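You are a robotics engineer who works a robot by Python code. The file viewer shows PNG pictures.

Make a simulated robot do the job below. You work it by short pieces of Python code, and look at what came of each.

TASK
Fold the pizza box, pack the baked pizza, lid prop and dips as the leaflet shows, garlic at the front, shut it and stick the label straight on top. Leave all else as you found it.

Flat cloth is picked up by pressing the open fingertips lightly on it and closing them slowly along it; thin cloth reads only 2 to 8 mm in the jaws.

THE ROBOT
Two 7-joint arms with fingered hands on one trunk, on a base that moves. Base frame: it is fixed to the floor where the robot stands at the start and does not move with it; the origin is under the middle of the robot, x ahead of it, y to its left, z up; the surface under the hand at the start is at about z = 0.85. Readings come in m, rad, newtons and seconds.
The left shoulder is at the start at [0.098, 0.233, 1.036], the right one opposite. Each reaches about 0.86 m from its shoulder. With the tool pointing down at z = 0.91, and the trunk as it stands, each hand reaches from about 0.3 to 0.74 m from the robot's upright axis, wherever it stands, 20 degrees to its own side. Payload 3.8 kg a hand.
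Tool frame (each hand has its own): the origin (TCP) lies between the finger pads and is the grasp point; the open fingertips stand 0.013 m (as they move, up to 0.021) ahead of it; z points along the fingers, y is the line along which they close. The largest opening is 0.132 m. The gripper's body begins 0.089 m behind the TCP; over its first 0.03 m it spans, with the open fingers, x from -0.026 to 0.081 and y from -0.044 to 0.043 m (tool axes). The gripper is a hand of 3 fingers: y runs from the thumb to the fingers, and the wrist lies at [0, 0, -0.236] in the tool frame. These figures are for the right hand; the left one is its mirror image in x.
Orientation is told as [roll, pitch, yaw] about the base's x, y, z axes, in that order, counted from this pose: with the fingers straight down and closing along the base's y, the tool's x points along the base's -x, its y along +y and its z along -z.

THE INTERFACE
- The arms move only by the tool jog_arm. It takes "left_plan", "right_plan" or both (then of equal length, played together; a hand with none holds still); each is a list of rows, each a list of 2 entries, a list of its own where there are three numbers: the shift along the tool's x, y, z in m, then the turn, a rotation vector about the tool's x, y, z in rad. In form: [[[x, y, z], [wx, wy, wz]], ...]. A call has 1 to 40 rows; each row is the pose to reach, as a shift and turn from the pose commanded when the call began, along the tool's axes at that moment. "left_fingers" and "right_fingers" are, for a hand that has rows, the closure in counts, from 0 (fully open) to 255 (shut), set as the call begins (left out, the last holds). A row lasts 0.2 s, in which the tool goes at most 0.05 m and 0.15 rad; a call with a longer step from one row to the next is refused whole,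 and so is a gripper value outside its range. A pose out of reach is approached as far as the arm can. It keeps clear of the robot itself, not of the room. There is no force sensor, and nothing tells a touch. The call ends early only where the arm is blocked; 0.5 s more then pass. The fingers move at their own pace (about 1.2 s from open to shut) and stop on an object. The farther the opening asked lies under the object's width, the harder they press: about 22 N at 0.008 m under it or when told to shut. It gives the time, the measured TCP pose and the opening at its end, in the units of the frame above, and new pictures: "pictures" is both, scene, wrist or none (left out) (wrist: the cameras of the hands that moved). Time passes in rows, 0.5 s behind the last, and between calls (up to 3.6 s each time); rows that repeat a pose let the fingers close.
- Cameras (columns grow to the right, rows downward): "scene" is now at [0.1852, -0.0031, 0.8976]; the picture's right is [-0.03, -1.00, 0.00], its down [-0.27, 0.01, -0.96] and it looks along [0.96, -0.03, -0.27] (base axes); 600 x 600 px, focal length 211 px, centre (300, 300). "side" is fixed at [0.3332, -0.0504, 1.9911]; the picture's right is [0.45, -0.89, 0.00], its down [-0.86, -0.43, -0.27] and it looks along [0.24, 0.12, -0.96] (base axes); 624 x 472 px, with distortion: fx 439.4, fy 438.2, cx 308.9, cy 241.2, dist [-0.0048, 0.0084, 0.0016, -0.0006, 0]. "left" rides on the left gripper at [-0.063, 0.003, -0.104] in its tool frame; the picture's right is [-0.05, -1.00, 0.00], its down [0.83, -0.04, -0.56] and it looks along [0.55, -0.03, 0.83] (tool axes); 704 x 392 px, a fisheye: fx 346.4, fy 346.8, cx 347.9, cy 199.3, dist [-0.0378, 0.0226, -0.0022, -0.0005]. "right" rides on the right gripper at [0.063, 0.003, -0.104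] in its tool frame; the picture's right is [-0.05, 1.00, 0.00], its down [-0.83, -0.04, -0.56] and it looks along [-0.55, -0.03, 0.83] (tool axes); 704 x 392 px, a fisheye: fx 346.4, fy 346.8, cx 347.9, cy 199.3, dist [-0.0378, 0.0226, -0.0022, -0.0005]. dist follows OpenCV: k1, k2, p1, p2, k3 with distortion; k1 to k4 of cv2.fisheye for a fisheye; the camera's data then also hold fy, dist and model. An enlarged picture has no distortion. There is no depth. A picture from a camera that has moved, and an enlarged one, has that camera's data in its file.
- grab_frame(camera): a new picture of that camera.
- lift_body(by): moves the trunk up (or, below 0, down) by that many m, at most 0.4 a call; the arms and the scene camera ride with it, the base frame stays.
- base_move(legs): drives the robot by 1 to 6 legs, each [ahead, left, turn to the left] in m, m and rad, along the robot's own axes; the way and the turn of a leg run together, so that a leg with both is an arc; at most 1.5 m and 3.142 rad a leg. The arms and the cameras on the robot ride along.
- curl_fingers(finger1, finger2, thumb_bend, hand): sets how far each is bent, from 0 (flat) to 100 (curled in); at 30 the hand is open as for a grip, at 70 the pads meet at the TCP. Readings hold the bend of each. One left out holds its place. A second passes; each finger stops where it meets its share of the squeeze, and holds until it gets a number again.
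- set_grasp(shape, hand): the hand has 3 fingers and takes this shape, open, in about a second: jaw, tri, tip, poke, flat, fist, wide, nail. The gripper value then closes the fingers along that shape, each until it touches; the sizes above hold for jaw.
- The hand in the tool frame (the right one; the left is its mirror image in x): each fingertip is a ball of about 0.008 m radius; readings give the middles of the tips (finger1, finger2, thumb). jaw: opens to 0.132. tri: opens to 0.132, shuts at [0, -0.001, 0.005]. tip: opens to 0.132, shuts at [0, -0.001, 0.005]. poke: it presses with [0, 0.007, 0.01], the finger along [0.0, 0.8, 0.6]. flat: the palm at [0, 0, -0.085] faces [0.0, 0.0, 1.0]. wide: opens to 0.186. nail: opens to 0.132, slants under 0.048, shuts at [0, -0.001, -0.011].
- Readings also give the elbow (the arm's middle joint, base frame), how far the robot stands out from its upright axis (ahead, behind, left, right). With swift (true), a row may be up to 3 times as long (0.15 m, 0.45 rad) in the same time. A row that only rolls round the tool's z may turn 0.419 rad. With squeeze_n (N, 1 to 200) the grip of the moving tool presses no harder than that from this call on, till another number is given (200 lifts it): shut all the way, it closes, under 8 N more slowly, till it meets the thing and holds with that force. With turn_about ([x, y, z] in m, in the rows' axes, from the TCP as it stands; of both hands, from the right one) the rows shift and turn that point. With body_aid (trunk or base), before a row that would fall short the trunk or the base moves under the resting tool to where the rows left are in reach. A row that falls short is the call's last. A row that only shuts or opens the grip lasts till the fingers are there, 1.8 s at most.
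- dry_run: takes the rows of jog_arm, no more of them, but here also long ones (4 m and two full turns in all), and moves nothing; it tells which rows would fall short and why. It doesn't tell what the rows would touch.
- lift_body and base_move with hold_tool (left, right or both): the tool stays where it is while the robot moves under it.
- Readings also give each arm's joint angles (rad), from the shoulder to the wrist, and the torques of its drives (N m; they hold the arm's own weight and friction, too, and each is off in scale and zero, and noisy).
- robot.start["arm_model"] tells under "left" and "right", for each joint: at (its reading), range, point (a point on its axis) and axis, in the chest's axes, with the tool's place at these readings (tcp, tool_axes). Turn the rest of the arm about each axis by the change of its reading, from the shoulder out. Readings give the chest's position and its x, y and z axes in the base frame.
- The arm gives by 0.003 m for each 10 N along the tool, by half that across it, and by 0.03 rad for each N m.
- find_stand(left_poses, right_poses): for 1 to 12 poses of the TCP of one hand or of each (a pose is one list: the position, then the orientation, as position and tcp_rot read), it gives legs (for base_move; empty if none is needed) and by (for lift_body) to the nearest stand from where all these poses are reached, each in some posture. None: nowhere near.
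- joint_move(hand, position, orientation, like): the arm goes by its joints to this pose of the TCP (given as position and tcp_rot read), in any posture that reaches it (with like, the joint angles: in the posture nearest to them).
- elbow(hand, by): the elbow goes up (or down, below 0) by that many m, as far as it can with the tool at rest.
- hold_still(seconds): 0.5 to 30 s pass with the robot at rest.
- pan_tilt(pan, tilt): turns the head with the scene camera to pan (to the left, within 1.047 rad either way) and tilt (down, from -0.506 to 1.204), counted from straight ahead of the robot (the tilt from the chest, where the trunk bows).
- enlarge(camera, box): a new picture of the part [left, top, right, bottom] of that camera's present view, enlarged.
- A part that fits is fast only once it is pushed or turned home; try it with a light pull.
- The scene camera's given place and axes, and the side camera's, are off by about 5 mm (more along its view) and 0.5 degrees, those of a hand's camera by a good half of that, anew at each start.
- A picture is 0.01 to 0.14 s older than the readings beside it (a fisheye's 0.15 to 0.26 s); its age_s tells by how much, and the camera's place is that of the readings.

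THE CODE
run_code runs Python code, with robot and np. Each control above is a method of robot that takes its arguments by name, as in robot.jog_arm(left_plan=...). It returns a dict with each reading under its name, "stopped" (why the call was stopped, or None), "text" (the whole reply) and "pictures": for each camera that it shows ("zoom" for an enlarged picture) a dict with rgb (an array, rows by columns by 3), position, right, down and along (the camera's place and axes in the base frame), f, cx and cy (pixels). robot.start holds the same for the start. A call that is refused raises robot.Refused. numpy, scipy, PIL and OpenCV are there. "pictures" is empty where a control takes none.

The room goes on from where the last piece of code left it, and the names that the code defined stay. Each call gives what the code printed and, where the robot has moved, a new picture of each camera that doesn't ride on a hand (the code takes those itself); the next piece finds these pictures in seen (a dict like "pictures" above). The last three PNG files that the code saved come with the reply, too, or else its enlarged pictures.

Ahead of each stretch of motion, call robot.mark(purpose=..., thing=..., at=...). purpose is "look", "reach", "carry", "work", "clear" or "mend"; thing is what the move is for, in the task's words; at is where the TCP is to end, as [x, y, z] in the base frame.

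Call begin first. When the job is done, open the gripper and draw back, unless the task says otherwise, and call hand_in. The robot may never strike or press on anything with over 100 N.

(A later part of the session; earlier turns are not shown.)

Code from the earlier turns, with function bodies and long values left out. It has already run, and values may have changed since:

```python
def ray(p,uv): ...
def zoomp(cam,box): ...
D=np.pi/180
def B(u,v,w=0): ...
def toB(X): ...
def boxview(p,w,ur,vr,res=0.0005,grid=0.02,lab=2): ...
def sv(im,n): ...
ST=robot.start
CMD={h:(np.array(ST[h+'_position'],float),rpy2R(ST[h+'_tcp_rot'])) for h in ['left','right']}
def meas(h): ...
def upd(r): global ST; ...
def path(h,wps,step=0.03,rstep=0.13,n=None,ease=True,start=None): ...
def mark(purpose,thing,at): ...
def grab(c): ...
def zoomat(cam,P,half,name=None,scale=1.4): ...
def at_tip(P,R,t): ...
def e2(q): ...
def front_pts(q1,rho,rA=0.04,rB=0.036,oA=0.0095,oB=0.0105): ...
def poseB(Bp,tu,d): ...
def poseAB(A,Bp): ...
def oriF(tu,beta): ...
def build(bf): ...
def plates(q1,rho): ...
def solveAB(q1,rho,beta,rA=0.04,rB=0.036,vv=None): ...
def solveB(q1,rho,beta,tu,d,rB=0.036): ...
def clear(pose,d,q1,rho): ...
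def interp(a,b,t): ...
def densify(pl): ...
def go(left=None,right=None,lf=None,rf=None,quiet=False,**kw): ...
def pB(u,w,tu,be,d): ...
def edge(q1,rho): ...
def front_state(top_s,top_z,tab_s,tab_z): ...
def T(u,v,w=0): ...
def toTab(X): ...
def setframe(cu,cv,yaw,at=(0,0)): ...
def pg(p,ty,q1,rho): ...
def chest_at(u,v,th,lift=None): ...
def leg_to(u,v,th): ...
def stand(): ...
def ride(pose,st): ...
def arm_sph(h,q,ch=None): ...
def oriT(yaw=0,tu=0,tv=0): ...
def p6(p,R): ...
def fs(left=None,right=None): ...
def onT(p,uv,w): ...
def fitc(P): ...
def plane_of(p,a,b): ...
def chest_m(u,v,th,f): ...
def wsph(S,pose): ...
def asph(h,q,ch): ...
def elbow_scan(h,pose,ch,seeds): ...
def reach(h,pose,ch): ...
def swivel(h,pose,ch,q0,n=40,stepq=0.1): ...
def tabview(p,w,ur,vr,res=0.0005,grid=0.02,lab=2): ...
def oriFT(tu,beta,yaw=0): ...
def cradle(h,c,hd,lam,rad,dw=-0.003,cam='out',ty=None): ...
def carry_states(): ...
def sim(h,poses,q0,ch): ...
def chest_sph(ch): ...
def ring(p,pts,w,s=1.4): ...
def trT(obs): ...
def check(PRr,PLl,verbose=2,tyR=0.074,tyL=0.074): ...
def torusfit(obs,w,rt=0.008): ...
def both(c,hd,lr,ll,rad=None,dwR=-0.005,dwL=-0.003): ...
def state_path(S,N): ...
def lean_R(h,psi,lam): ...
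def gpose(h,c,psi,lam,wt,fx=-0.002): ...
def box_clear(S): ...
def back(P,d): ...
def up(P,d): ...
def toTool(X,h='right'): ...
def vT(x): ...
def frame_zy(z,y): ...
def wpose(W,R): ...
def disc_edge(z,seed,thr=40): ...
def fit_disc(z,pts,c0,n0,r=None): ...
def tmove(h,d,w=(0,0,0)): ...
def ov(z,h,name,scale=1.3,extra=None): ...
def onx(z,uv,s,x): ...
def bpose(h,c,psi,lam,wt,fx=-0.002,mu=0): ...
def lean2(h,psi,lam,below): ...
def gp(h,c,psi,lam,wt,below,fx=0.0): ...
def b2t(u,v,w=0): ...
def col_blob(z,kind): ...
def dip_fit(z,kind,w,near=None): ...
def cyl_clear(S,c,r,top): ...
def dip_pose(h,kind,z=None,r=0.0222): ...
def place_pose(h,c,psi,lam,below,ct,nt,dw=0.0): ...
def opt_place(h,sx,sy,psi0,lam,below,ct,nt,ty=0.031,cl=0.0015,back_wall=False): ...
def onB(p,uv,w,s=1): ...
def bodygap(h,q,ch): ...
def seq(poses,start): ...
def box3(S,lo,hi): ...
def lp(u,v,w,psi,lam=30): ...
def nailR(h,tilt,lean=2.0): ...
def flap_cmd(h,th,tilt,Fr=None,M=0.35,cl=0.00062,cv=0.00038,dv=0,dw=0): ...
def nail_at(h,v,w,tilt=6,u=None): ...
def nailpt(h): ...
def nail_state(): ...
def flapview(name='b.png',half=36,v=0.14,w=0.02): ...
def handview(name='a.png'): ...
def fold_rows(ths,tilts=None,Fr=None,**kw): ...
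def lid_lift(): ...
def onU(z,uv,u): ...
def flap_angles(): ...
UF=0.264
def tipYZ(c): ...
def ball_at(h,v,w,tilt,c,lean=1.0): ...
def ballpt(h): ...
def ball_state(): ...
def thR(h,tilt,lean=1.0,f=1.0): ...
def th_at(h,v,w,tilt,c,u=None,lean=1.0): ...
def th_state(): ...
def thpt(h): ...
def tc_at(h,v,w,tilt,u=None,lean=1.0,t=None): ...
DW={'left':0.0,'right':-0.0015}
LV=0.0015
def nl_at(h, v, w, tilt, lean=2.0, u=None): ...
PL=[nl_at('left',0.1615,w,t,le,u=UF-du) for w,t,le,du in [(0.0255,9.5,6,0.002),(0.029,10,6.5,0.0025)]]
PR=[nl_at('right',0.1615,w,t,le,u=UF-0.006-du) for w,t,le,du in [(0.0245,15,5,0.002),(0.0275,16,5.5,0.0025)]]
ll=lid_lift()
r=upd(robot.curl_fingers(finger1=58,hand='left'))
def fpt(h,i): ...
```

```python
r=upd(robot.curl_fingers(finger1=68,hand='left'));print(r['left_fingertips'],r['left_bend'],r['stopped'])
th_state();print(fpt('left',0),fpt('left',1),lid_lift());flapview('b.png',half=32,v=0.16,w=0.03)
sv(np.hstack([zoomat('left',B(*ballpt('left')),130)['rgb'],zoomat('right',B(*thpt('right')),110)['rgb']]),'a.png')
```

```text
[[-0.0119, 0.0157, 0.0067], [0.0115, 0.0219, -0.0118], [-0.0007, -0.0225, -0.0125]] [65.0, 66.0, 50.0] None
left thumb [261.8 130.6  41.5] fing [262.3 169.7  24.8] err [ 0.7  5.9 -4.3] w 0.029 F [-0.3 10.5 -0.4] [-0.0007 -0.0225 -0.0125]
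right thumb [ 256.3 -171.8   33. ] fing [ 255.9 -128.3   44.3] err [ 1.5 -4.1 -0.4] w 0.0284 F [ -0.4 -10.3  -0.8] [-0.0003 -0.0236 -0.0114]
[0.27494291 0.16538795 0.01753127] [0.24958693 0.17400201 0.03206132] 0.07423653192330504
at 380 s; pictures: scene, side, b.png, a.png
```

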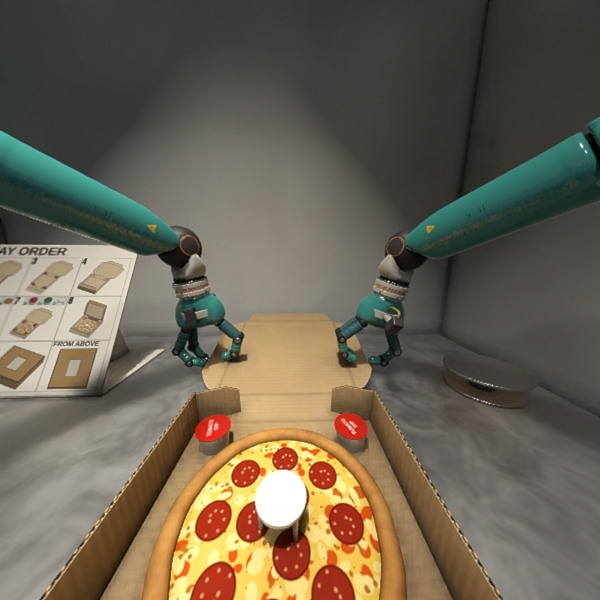

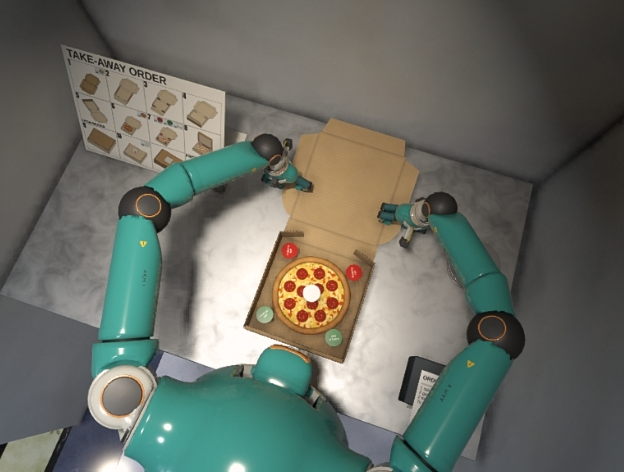

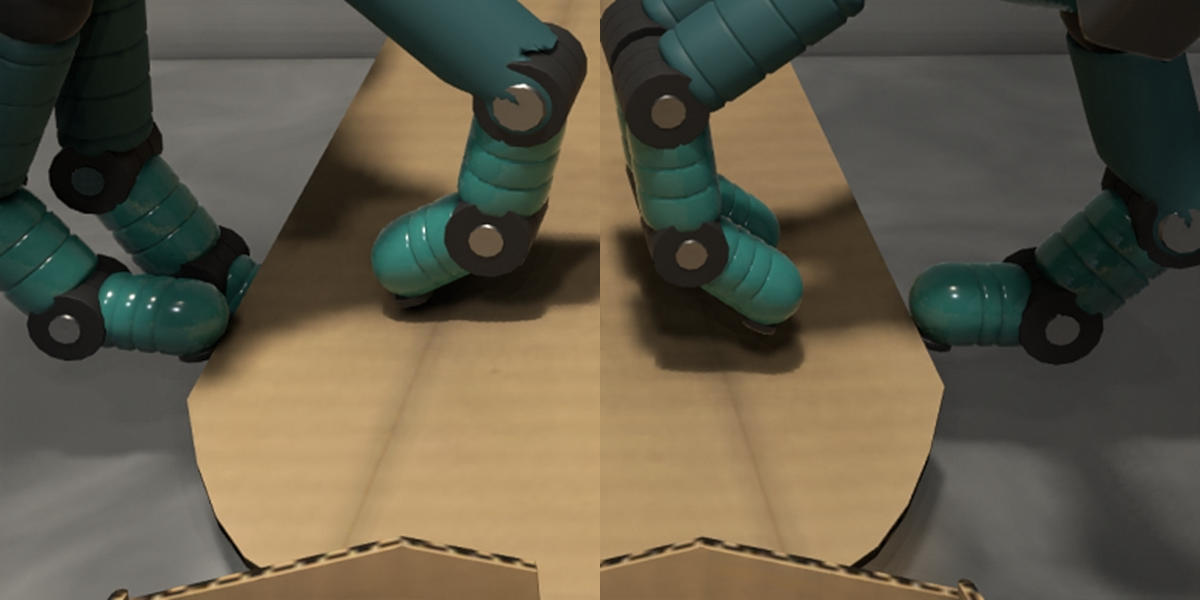

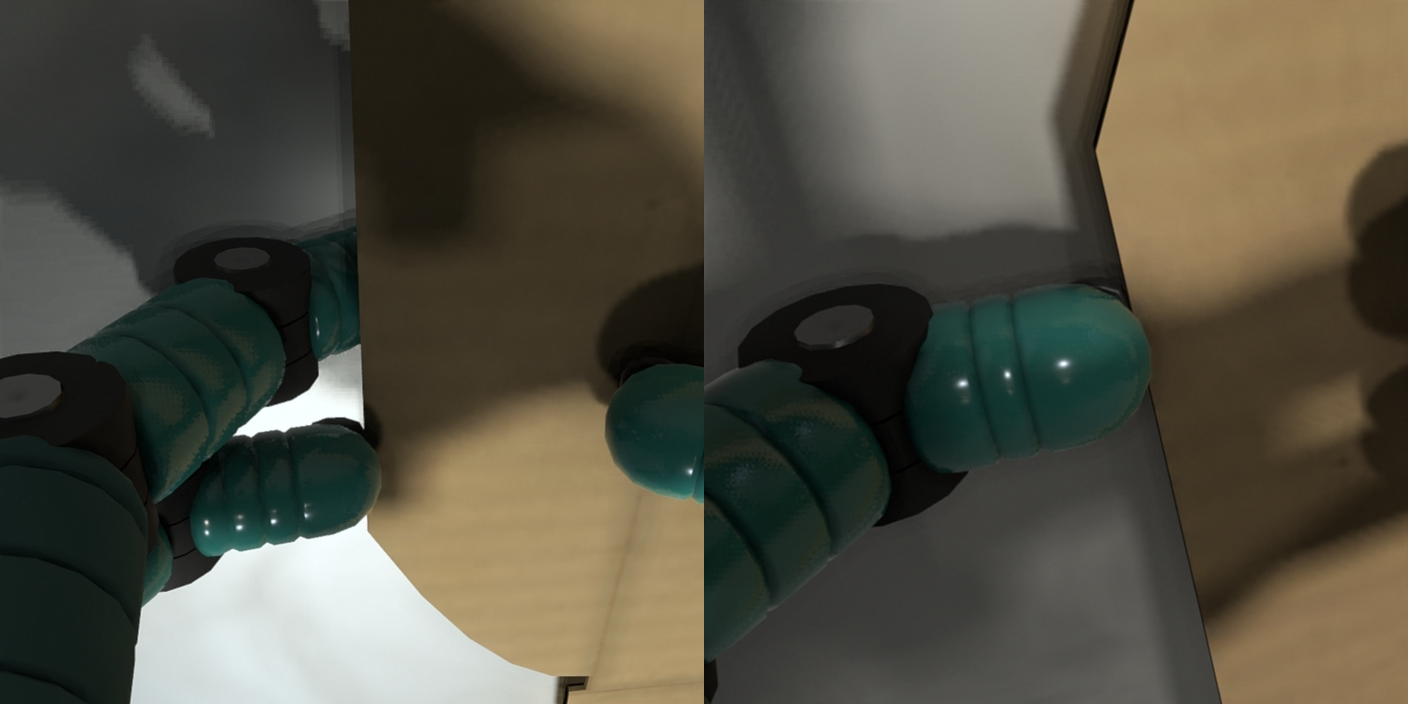

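```python
F1=np.array([-0.012,0.0125,0.005])
def lf_at(v,w,tilt,lean,u=0.275): return at_tip(B(u,v,w),nailR('left',tilt,lean),F1)
def ob_at(h,v,w,tilt,lean,u=UF,c=166):
    # outer ball (left: the two fingers; right: the thumb) in nail shape
    y=0.066*(1-c/255)+0.008
    if h=='left': return at_tip(B(u,v+LV,w+DW[h]),nailR(h,tilt,lean),[0,y,-0.0112])
    return at_tip(B(u,-v+LV,w+DW[h]),thR(h,tilt,lean),[0,-y-0.0005,-0.0122])
p,R=CMD['left'];print('cmd f1',toB(p+R@F1))
PL=[lf_at(0.1585,0.0235,14,7),lf_at(0.1595,0.0245,18,7.5),lf_at(0.160,0.026,22,8),lf_at(0.160,0.028,26,9),lf_at(0.160,0.030,28,9)]
PR=[nl_at('right',v,w,t,le,u=UF-0.008) for v,w,t,le in [(0.164,0.028,16,5.5),(0.168,0.028,16,5.5),(0.174,0.027,17,6),(0.181,0.024,18,6),(0.186,0.020,19,7)]]
mark('reach','lid side flaps',PR[-1][0])
go(PL,PR,quiet=True)
PR=path('right',[ob_at('right',0.186,0.020,21,8)],n=3)
go(None,PR,rf=166,quiet=True)
th_state();print(fpt('left',0),fpt('left',1),lid_lift());flapview('b.png',half=32,v=0.16,w=0.03)
sv(np.hstack([zoomat('left',B(*ballpt('left')),130)['rgb'],zoomat('right',B(*thpt('right')),110)['rgb']]),'a.png')
```

```text
cmd f1 [0.27427189 0.15652546 0.02395429]
left thumb [262.6 136.9  57.4] fing [263.4 162.7  34.2] err [ 1.5  0.5 -2.8] w 0.0204 F [-0.5  1.8 -1.6] [-0.0007 -0.0225 -0.0125]
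right thumb [ 266.2 -183.    18.9] fing [ 266.1 -123.    41.2] err [2.4 1.  0.8] w 0.0441 F [-0.8 -1.6  1.8] [ 0.0003 -0.0313 -0.0117]
[0.27703091 0.15466538 0.03147398] [0.24981137 0.17080115 0.03700058] 0.07996046401193635
at 383 s; pictures: scene, side, b.png, a.png
```

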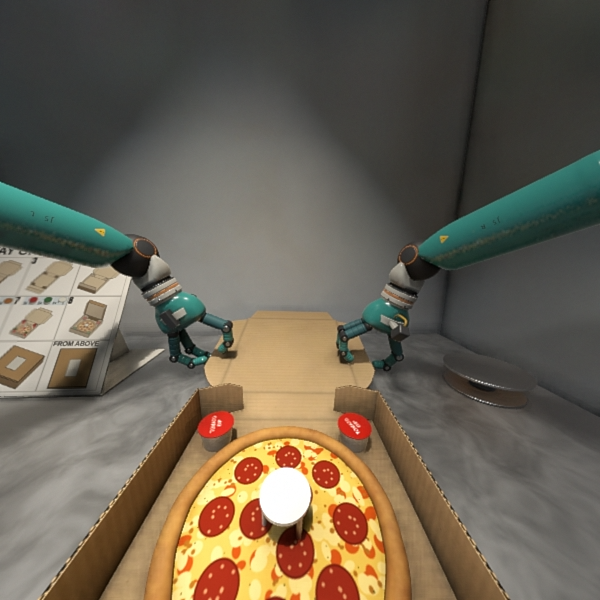

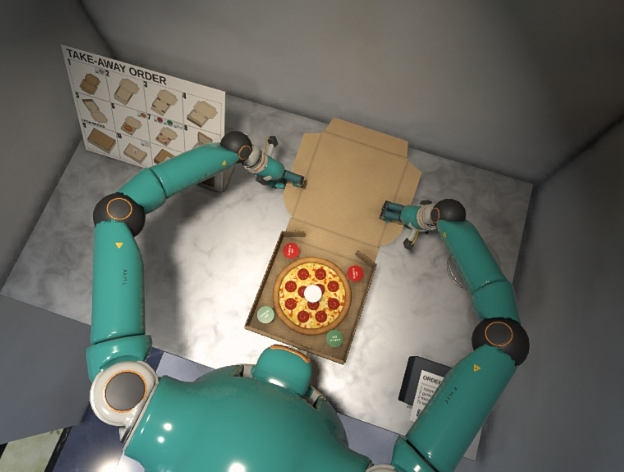

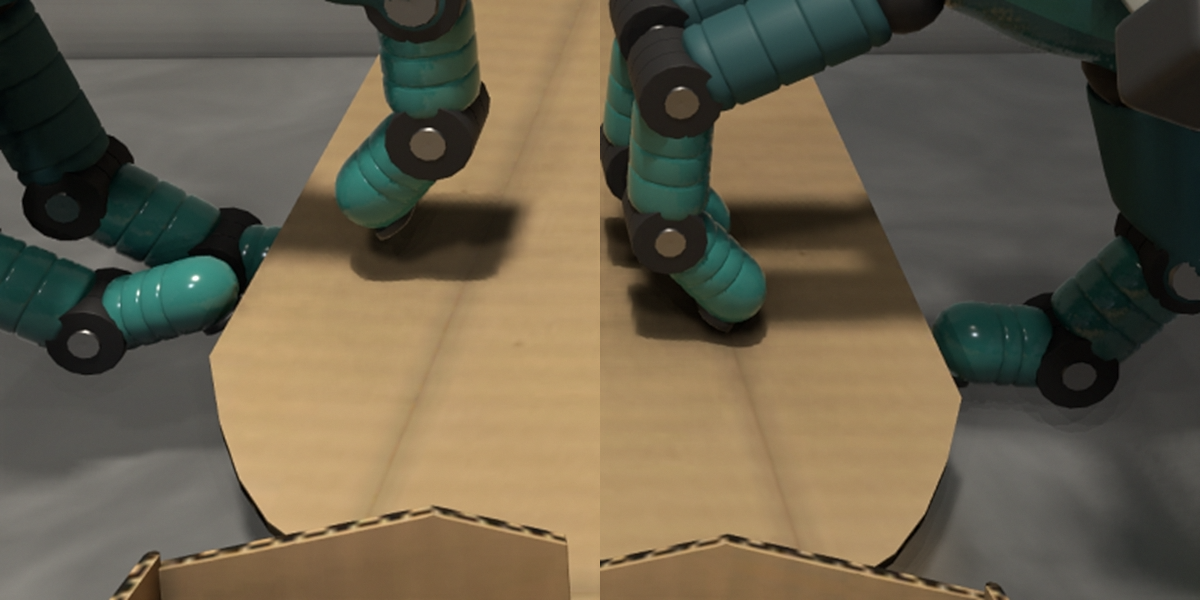

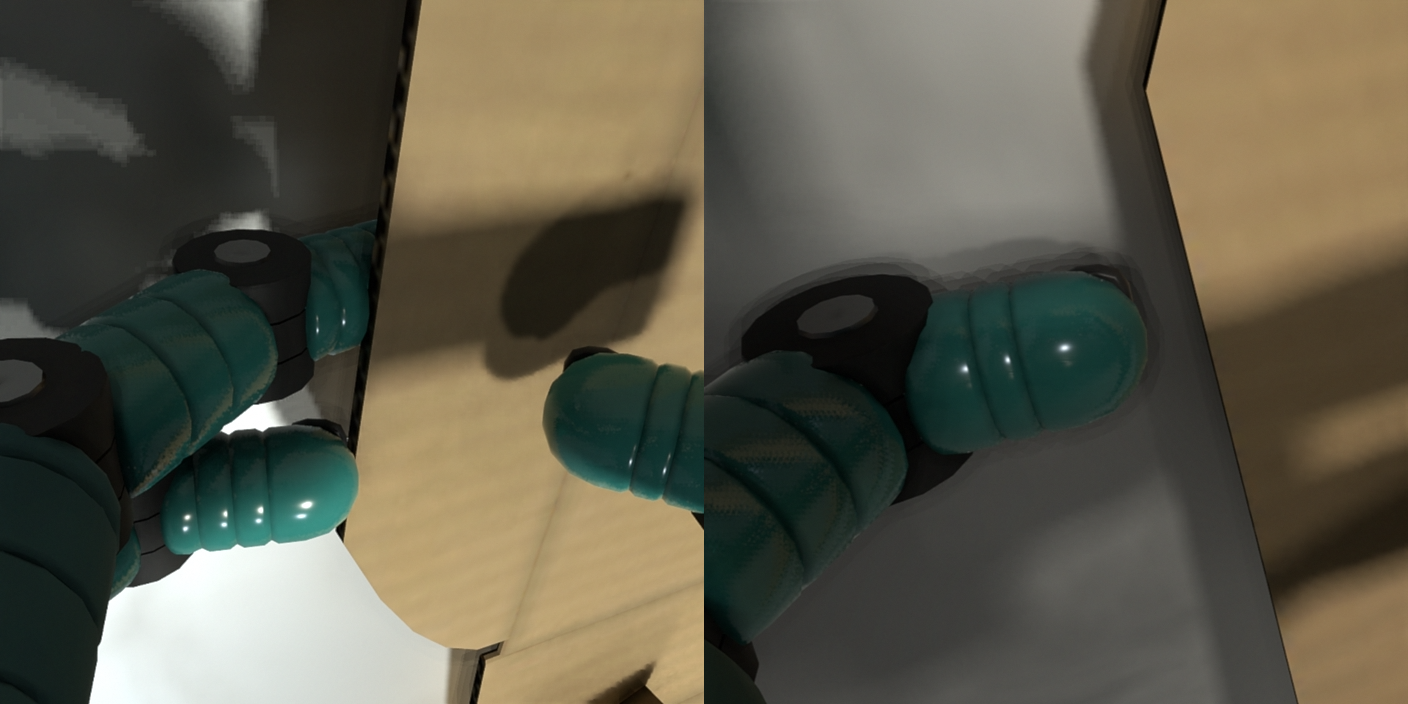

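```python
def tri(obs):
    A=np.zeros((3,3));b=np.zeros(3)
    for p,uv in obs:
        d=ray(p,uv);d=d/np.linalg.norm(d);M=np.eye(3)-np.outer(d,d);A+=M;b+=M@np.array(p['position'])
    X=np.linalg.solve(A,b)
    res=[np.linalg.norm(np.cross(ray(p,uv)/np.linalg.norm(ray(p,uv)),X-np.array(p['position']))) for p,uv in obs]
    return toB(X).round(4),np.round(res,4)
zl=zoomat('scene',B(UF,0.16,0.03),32);zr=zoomat('scene',B(UF,-0.16,0.03),32)
hl=zoomat('left',B(*ballpt('left')),130);hr=zoomat('right',B(*thpt('right')),110)
print(tri([(zl,(210,356)),(hl,(340,535))]),tri([(zr,(361,398)),(hr,(443,90))]))
s=zoomp('side',[230,100,450,380]);sv(s['rgb'],'a.png')
sv(boxview(s,0.054,(-0.16,0.2),(-0.18,0.18),res=0.0005,grid=0.02),'b.png')
```

```text
(array([0.2343, 0.1669, 0.0333]), array([0.0004, 0.0004])) (array([ 0.2375, -0.1682,  0.0196]), array([0.0036, 0.0036]))
at 383 s; pictures: a.png, b.png
```

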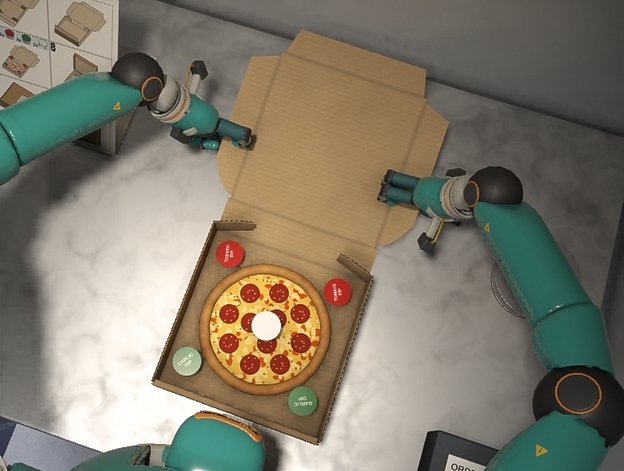

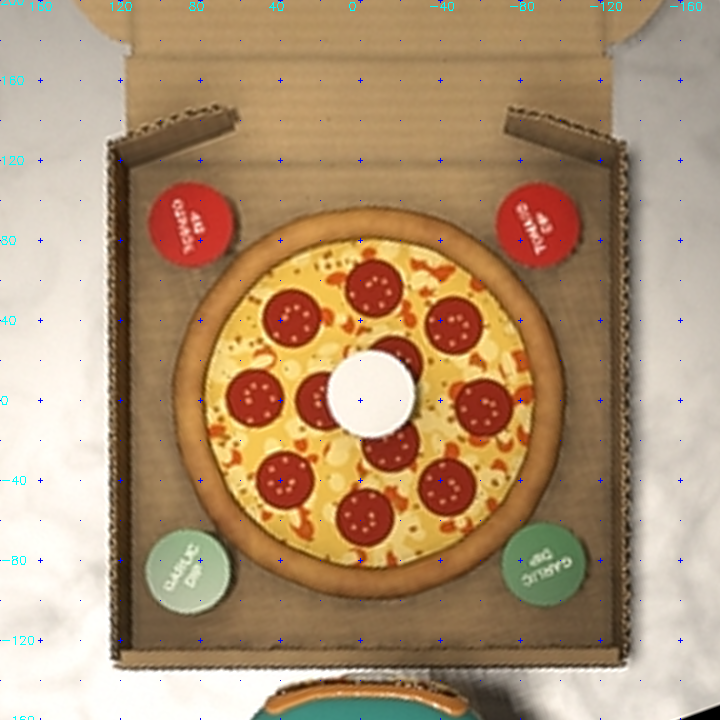

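```python
LV=-0.003
PR=[ob_at('right',v,w,t,le) for v,w,t,le in [(0.178,0.0178,24,8),(0.173,0.0172,25,9),(0.168,0.0175,26,9),(0.1635,0.019,26,10),(0.161,0.023,26,10),(0.160,0.028,26,11)]]
mark('work','fold lid side flaps',PR[-1][0])
go(None,PR,quiet=True)
th_state();print(fpt('left',0),fpt('left',1),lid_lift());flapview('b.png',half=32,v=0.16,w=0.03)
sv(np.hstack([zoomat('left',B(*ballpt('left')),130)['rgb'],zoomat('right',B(*thpt('right')),110)['rgb']]),'a.png')
```

```text
left thumb [261.9 137.3  57.3] fing [262.3 162.9  34.3] err [ 0.7  0.9 -2.9] w 0.02 F [-0.8  1.4 -1.7] [-0.0007 -0.0225 -0.0125]
right thumb [ 265.9 -161.9   27.5] fing [ 266.1 -105.5   54.2] err [2.1 0.6 1.3] w 0.0442 F [-0.4 -2.   0. ] [ 0.0003 -0.0313 -0.0117]
[0.27555655 0.15465465 0.03170533] [0.249069   0.1712053  0.03690872] 0.09427182471124806
at 385 s; pictures: scene, side, b.png, a.png
```

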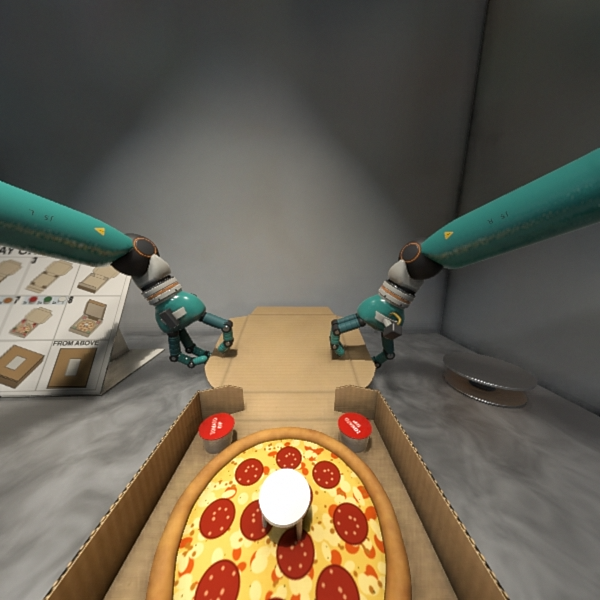

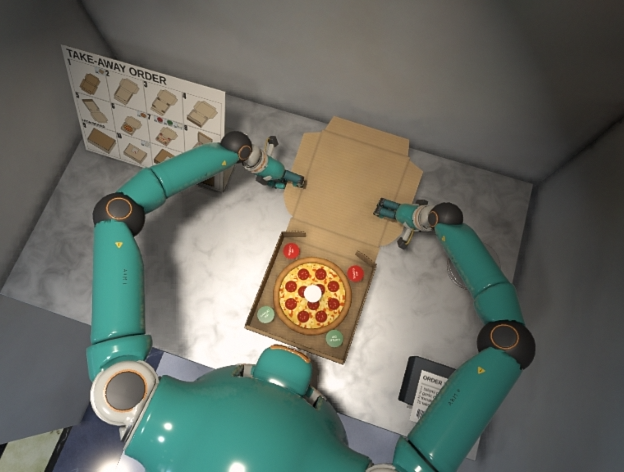

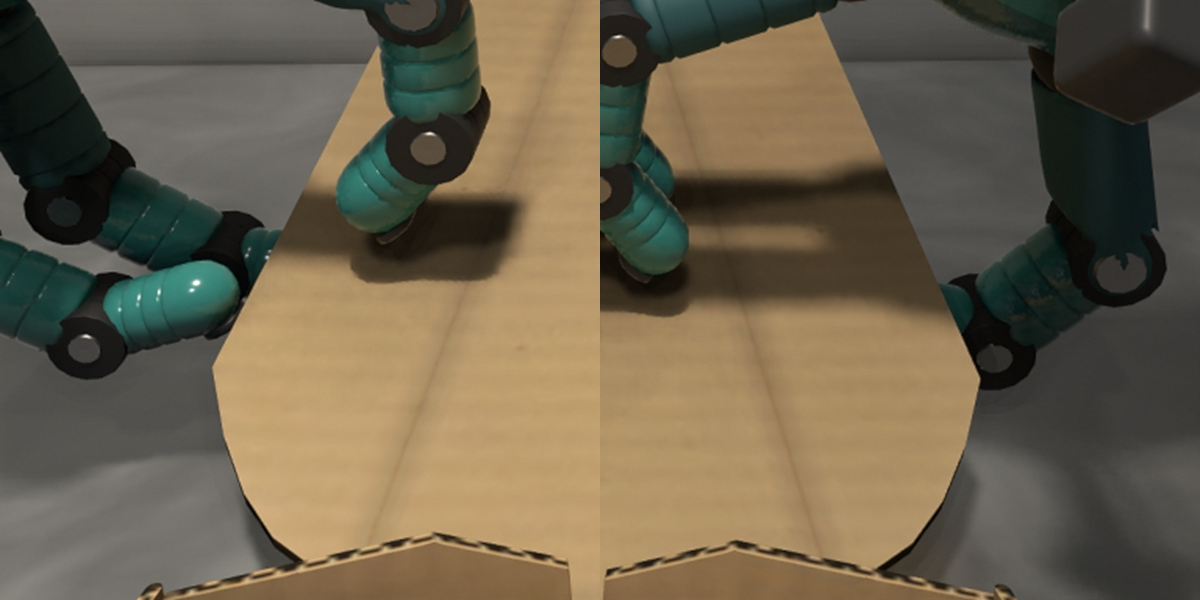

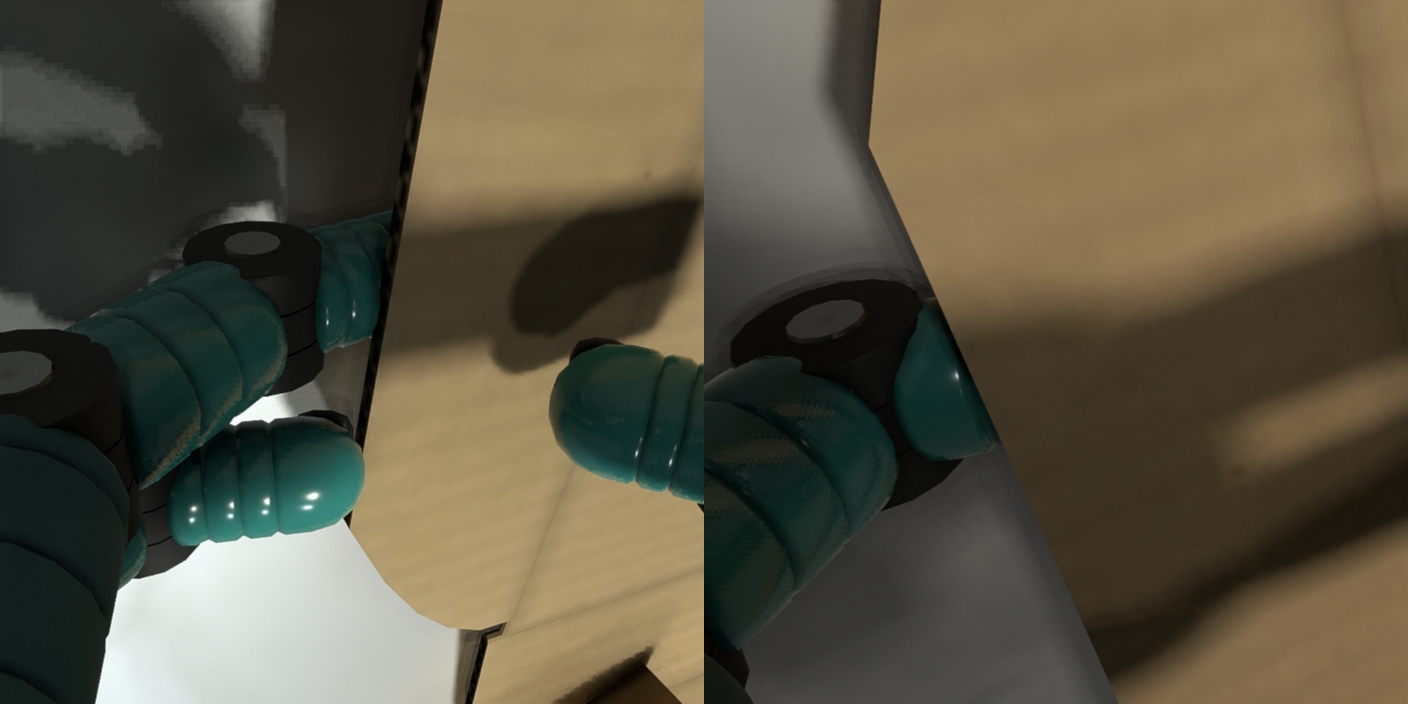

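```python
LV=-0.005
PL=[lf_at(0.1605,0.025,27,10),lf_at(0.162,0.0195,26,10.5),lf_at(0.164,0.0165,25,11)]
PR=[ob_at('right',0.158,w,26,11.5) for w in (0.029,0.031,0.032)]
mark('reach','lid side flaps',ob_at('left',0.16,0.03,26,11)[0])
go(PL,PR,quiet=True)
go([ob_at('left',0.186,0.0205,25,11)]*2,None,lf=166,quiet=True)
th_state();print(fpt('left',0),fpt('left',1),lid_lift());flapview('b.png',half=32,v=0.16,w=0.03)
sv(np.hstack([zoomat('left',B(*ballpt('left')),130)['rgb'],zoomat('right',B(*thpt('right')),110)['rgb']]),'a.png')
```

```text
left thumb [264.3 122.5  46.1] fing [265.3 180.9  20. ] err [ 0.7  1.3 -0.9] w 0.0475 F [-1.3  1.5  1.2] [ 0.0005 -0.0343 -0.01  ]
right thumb [ 264.9 -162.1   30.2] fing [ 265.3 -104.6   57.8] err [1.2 1.5 0.9] w 0.0476 F [-0.2 -1.9 -1.3] [ 0.0004 -0.0327 -0.0114]
[0.27667916 0.18135214 0.02235565] [0.25385065 0.18047136 0.01763618] 0.08693866111852411
at 386 s; pictures: scene, side, b.png, a.png
```

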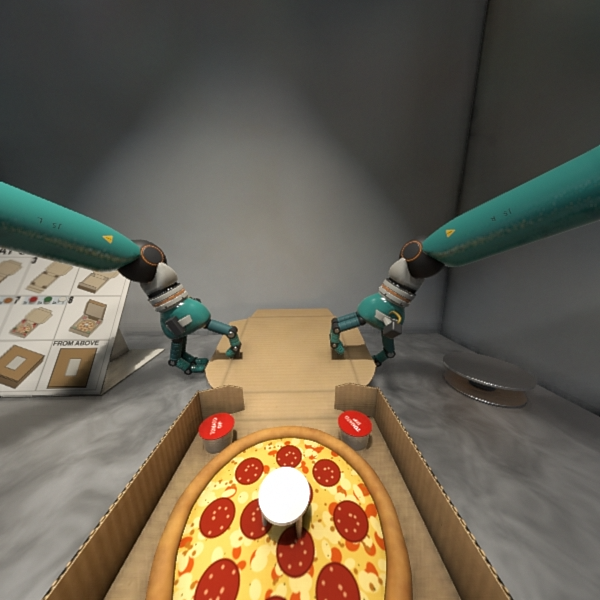

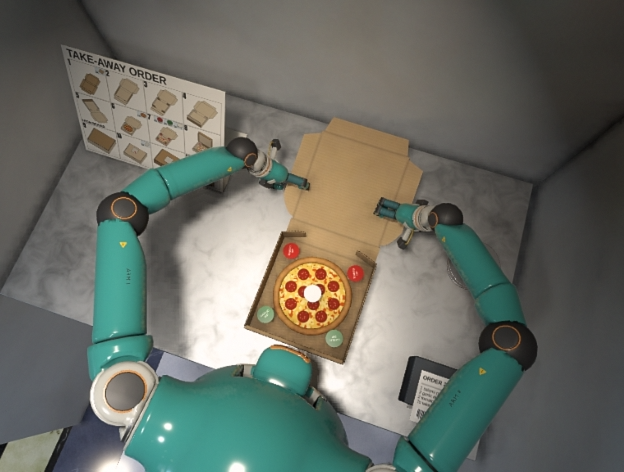

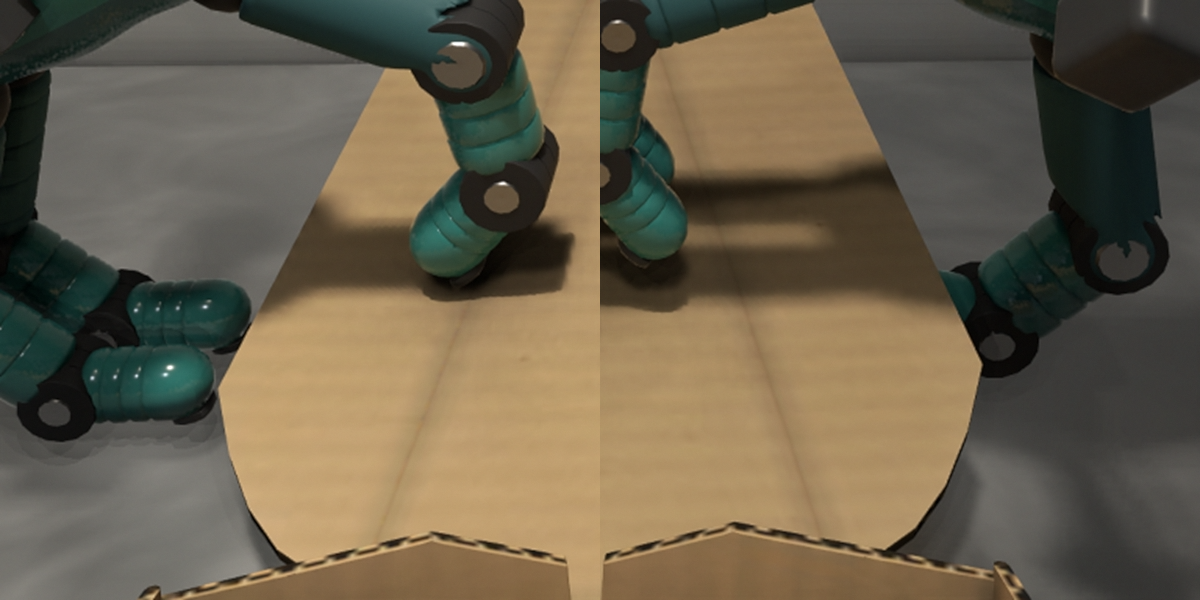

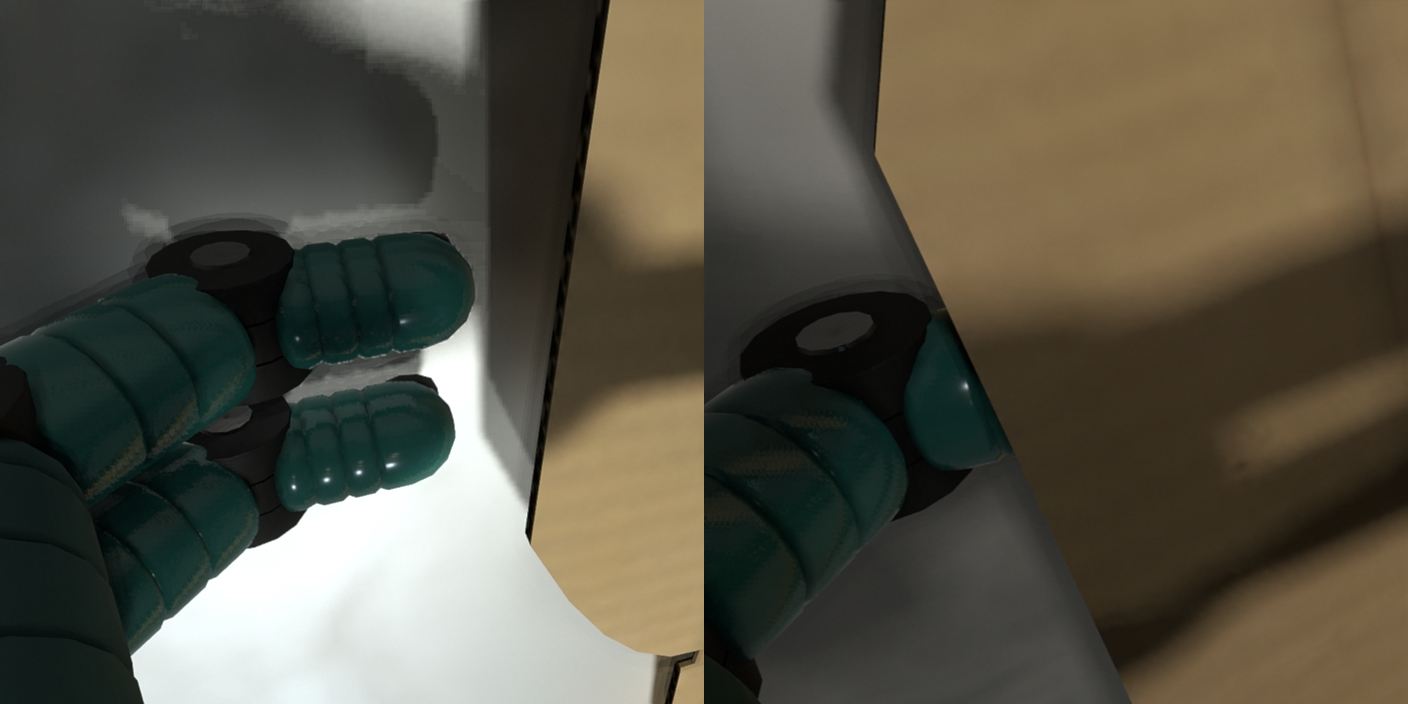

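```python
def fold_pose(h,th,hh,dl=None,tilt=None,r=0.038,F=None):
    t=th*D
    Ft=np.interp(th,[0,10,30,140],[0,5,8,9]) if F is None else F
    v=0.1225+r*np.cos(t)+0.0095*np.sin(t)-0.0006*Ft*np.sin(t)
    w=hh+0.0005+r*np.sin(t)-0.0095*np.cos(t)
    if tilt is None: tilt=np.degrees(np.arcsin((hh+0.0108-dl-w)/0.0625))
    else: w+=0.0003*Ft*min(np.cos(t),0)
    return ob_at(h,v,w,tilt,1+np.degrees(np.arctan2(hh,0.135))*0.8),tilt
PL=[ob_at('left',v,w,t,le) for v,w,t,le in [(0.178,0.0205,25,11),(0.170,0.0205,25,11),(0.163,0.022,25,11),(0.1605,0.026,24,11)]]
PR=[ob_at('right',0.159,w,25,11) for w in (0.032,0.031,0.030,0.028)]
seq=[(0,0.035,-0.002),(6,0.030,0.001),(13,0.024,0.003),(20,0.018,0.004),(27,0.012,0.005),(34,0.007,0.005),(41,0.003,0.004),(48,0.0,0.003),(55,0.0,0.001)]
FL=[fold_pose('left',*s) for s in seq];FR=[fold_pose('right',*s) for s in seq]
print([round(f[1],1) for f in FL])
PL+=[f[0] for f in FL];PR+=[f[0] for f in FR]
check(PR,PL,3,0.035,0.035)
```

```text
[20.4, 13.7, 7.4, 2.0, -3.2, -7.4, -10.6, -13.5, -15.2]
0 R e0.000 d0.555 [-0.017 -0.345  0.357] [ 1.7  0.8 -1.8  1.2 -0.9  0.8  2. ] | L e0.000 d0.551 [-0.01  0.4   0.34] [ 1.6  0.9 -1.7  1.2 -1.1  0.8 -1.1] gap 0.181 body 0.163 minv -0.398
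3 R e0.000 d0.556 [-0.017 -0.345  0.355] [ 1.7  0.8 -1.8  1.2 -0.9  0.8  2. ] | L e0.000 d0.550 [-0.    0.38  0.35] [ 1.6  0.9 -1.7  1.2 -1.1  0.8 -1. ] gap 0.163 body 0.163 minv -0.397
6 R e0.000 d0.568 [ 0.001 -0.284  0.374] [ 1.8  0.6 -2.   1.1 -1.1  0.9  2.2] | L e0.000 d0.559 [0.02 0.33 0.36] [ 1.7  0.7 -1.8  1.1 -1.2  0.9 -0.9] gap 0.134 body 0.133 minv -0.336
9 R e0.000 d0.602 [ 0.009 -0.21   0.348] [ 1.8  0.4 -2.   0.8 -1.1  1.2  2.2] | L e0.000 d0.593 [0.03 0.26 0.35] [ 1.7  0.5 -1.9  0.9 -1.2  1.2 -0.9] gap 0.093 body 0.103 minv -0.267
12 R e0.000 d0.622 [ 0.002 -0.157  0.316] [ 1.7  0.2 -2.1  0.5 -1.1  1.3  2.1] | L e0.000 d0.612 [0.02 0.21 0.33] [ 1.7  0.3 -2.   0.6 -1.2  1.3 -0.9] gap 0.018 body 0.083 minv -0.248
at 386 s; pictures: none, as the robot has not moved
```

```python
def fold_pose(h,th,hh,dl=None,tilt=None,r=0.038,F=None):
    t=th*D
    Ft=np.interp(th,[0,10,30,140],[0,5,8,9]) if F is None else F
    v=0.1225+r*np.cos(t)+0.0095*np.sin(t)-0.0006*Ft*np.sin(t)
    w=hh+0.0005+r*np.sin(t)-0.0095*np.cos(t)
    if tilt is None: tilt=max(-12.5,np.degrees(np.arcsin((hh+0.0108-dl-w)/0.0625)))
    else: w+=0.0003*Ft*min(np.cos(t),0)
    return ob_at(h,v,w,tilt,max(4.5,1+np.degrees(np.arctan2(hh,0.135))*0.8)),tilt
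PL=PL[:4]+[fold_pose('left',*s)[0] for s in seq[:-1]];PR=PR[:4]+[fold_pose('right',*s)[0] for s in seq[:-1]]
check(PR,PL,11,0.035,0.035)
mark('work','fold lid side flaps',PR[-1][0])
go(PL,PR,quiet=True)
th_state();print(lid_lift());flapview('b.png',half=40,v=0.13,w=0.03)
sv(np.hstack([grab('left')['rgb'],grab('right')['rgb']]),'a.png')
```

```text
0 R e0.000 d0.555 [-0.017 -0.345  0.357] [ 1.7  0.8 -1.8  1.2 -0.9  0.8  2. ] | L e0.000 d0.551 [-0.01  0.4   0.34] [ 1.6  0.9 -1.7  1.2 -1.1  0.8 -1.1] gap 0.181 body 0.163 minv -0.398
11 R e0.000 d0.605 [ 0.007 -0.189  0.344] [ 1.8  0.3 -2.1  0.7 -1.1  1.2  2.2] | L e0.000 d0.596 [0.03 0.24 0.35] [ 1.8  0.4 -2.   0.8 -1.3  1.2 -0.8] gap 0.045 body 0.094 minv -0.260
left thumb [264.4  90.8  11.5] fing [265.4 150.4  21.5] err [1.1 3.6 0.8] w 0.0449 F [0.  2.  4.2] [ 0.0007 -0.0295 -0.0122]
right thumb [ 266.4 -162.    21.2] fing [266.5 -99.   10.4] err [ 2.3 -1.6  2.8] w 0.0469 F [ 0.7 -1.9  4.8] [ 0.     -0.0348 -0.0093]
0.00180778114686031
at 389 s; pictures: scene, side, b.png, a.png
```

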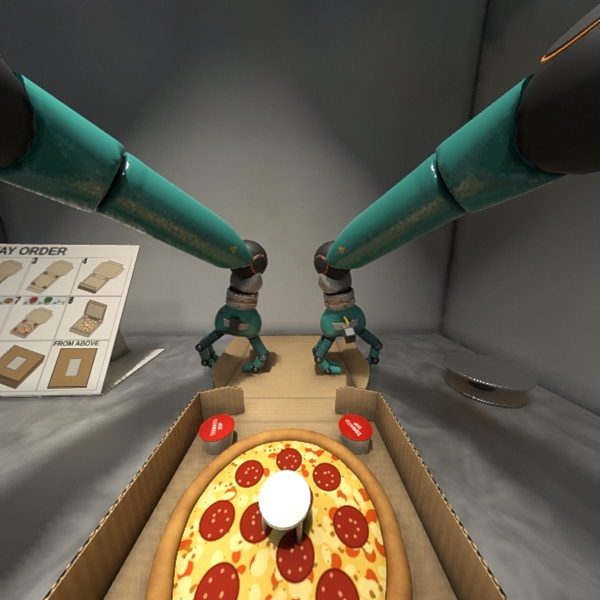

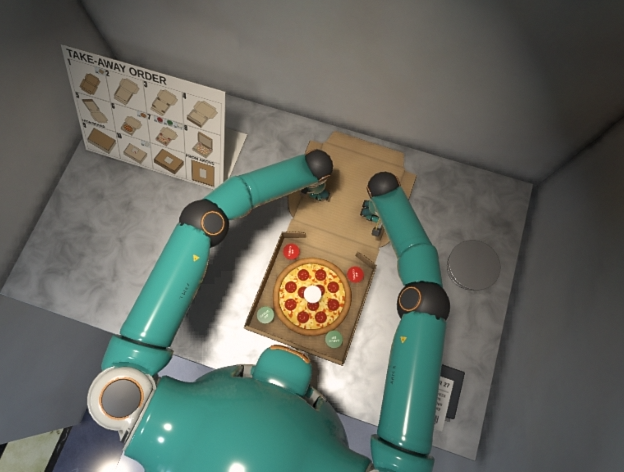

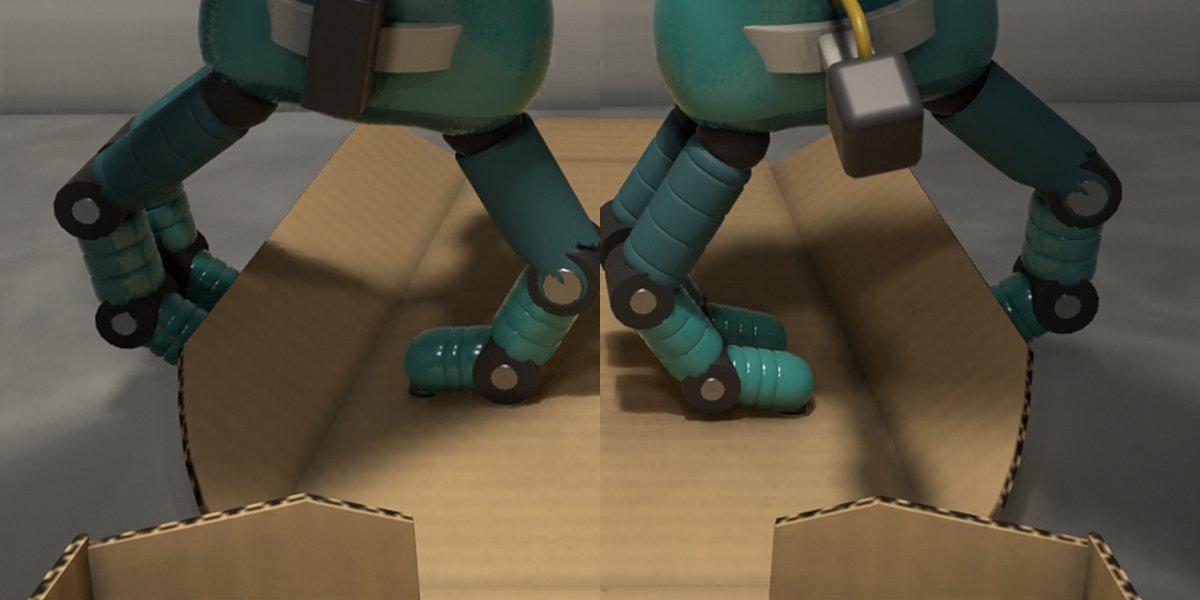

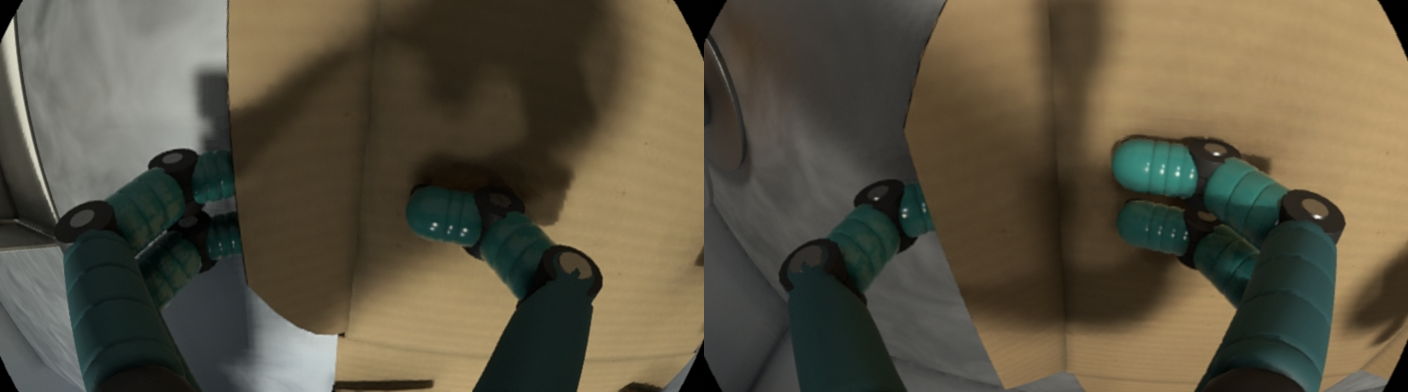

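```python
LV=-0.0055
seq=[(56,-12,0.037),(65,-10,0.0365),(75,-6,0.036),(86,-1,0.035),(97,5,0.035),(108,10,0.0355),(118,14,0.0365),(126,17,0.037),(132,19,0.038)]
PL=[fold_pose('left',t,0.0,tilt=ti,r=r,F=5)[0] for t,ti,r in seq];PR=[fold_pose('right',t,0.0,tilt=ti,r=r,F=5)[0] for t,ti,r in seq]
check(PR,PL,2,0.06,0.06)
mark('work','fold lid side flaps',PR[-1][0])
go(PL,PR,quiet=True)
th_state();print(lid_lift());flapview('b.png',half=40,v=0.08,w=0.03)
sv(np.hstack([grab('left')['rgb'],grab('right')['rgb']]),'a.png')
```

```text
0 R e0.000 d0.607 [ 0.005 -0.188  0.345] [ 1.8  0.3 -2.1  0.7 -1.1  1.2  2.2] | L e0.000 d0.598 [0.02 0.24 0.35] [ 1.8  0.4 -1.9  0.8 -1.3  1.2 -0.8] gap 0.043 body 0.094 minv -0.258
2 R e0.000 d0.601 [ 0.006 -0.204  0.356] [ 1.8  0.4 -2.   0.8 -1.1  1.1  2.2] | L e0.000 d0.592 [0.02 0.25 0.35] [ 1.8  0.5 -1.9  0.9 -1.2  1.2 -0.9] gap 0.060 body 0.100 minv -0.265
4 R e0.000 d0.592 [ 0.006 -0.237  0.362] [ 1.8  0.5 -1.9  0.9 -1.   1.1  2.2] | L e0.000 d0.584 [0.02 0.28 0.36] [ 1.7  0.6 -1.8  0.9 -1.2  1.1 -0.9] gap 0.047 body 0.114 minv -0.289
6 R e0.000 d0.588 [ 0.004 -0.259  0.358] [ 1.7  0.5 -1.8  0.9 -1.   1.   2.1] | L e0.000 d0.580 [0.02 0.3  0.35] [ 1.7  0.6 -1.7  1.  -1.1  1.  -1. ] gap 0.022 body 0.125 minv -0.311
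8 R e0.000 d0.587 [ 0.003 -0.269  0.35 ] [ 1.7  0.6 -1.8  0.9 -0.9  1.   2.1] | L e0.000 d0.579 [0.02 0.31 0.34] [ 1.6  0.6 -1.7  1.  -1.1  1.  -1. ] gap 0.005 body 0.131 minv -0.321
left thumb [266.9  54.2  50.6] fing [267.1 120.8  26.4] err [ 3.  17.1 -3.9] w 0.051 F [-0.3 26.5 -1.1] [ 0.0002 -0.0315 -0.0115]
right thumb [ 266.8 -131.4   27.4] fing [267.  -62.   51.4] err [  2.9 -14.5   0.1] w 0.0482 F [  0.3 -27.2  -0.4] [-0.0001 -0.0424 -0.0095]
0.07236149751447052
at 393 s; pictures: scene, side, b.png, a.png
```

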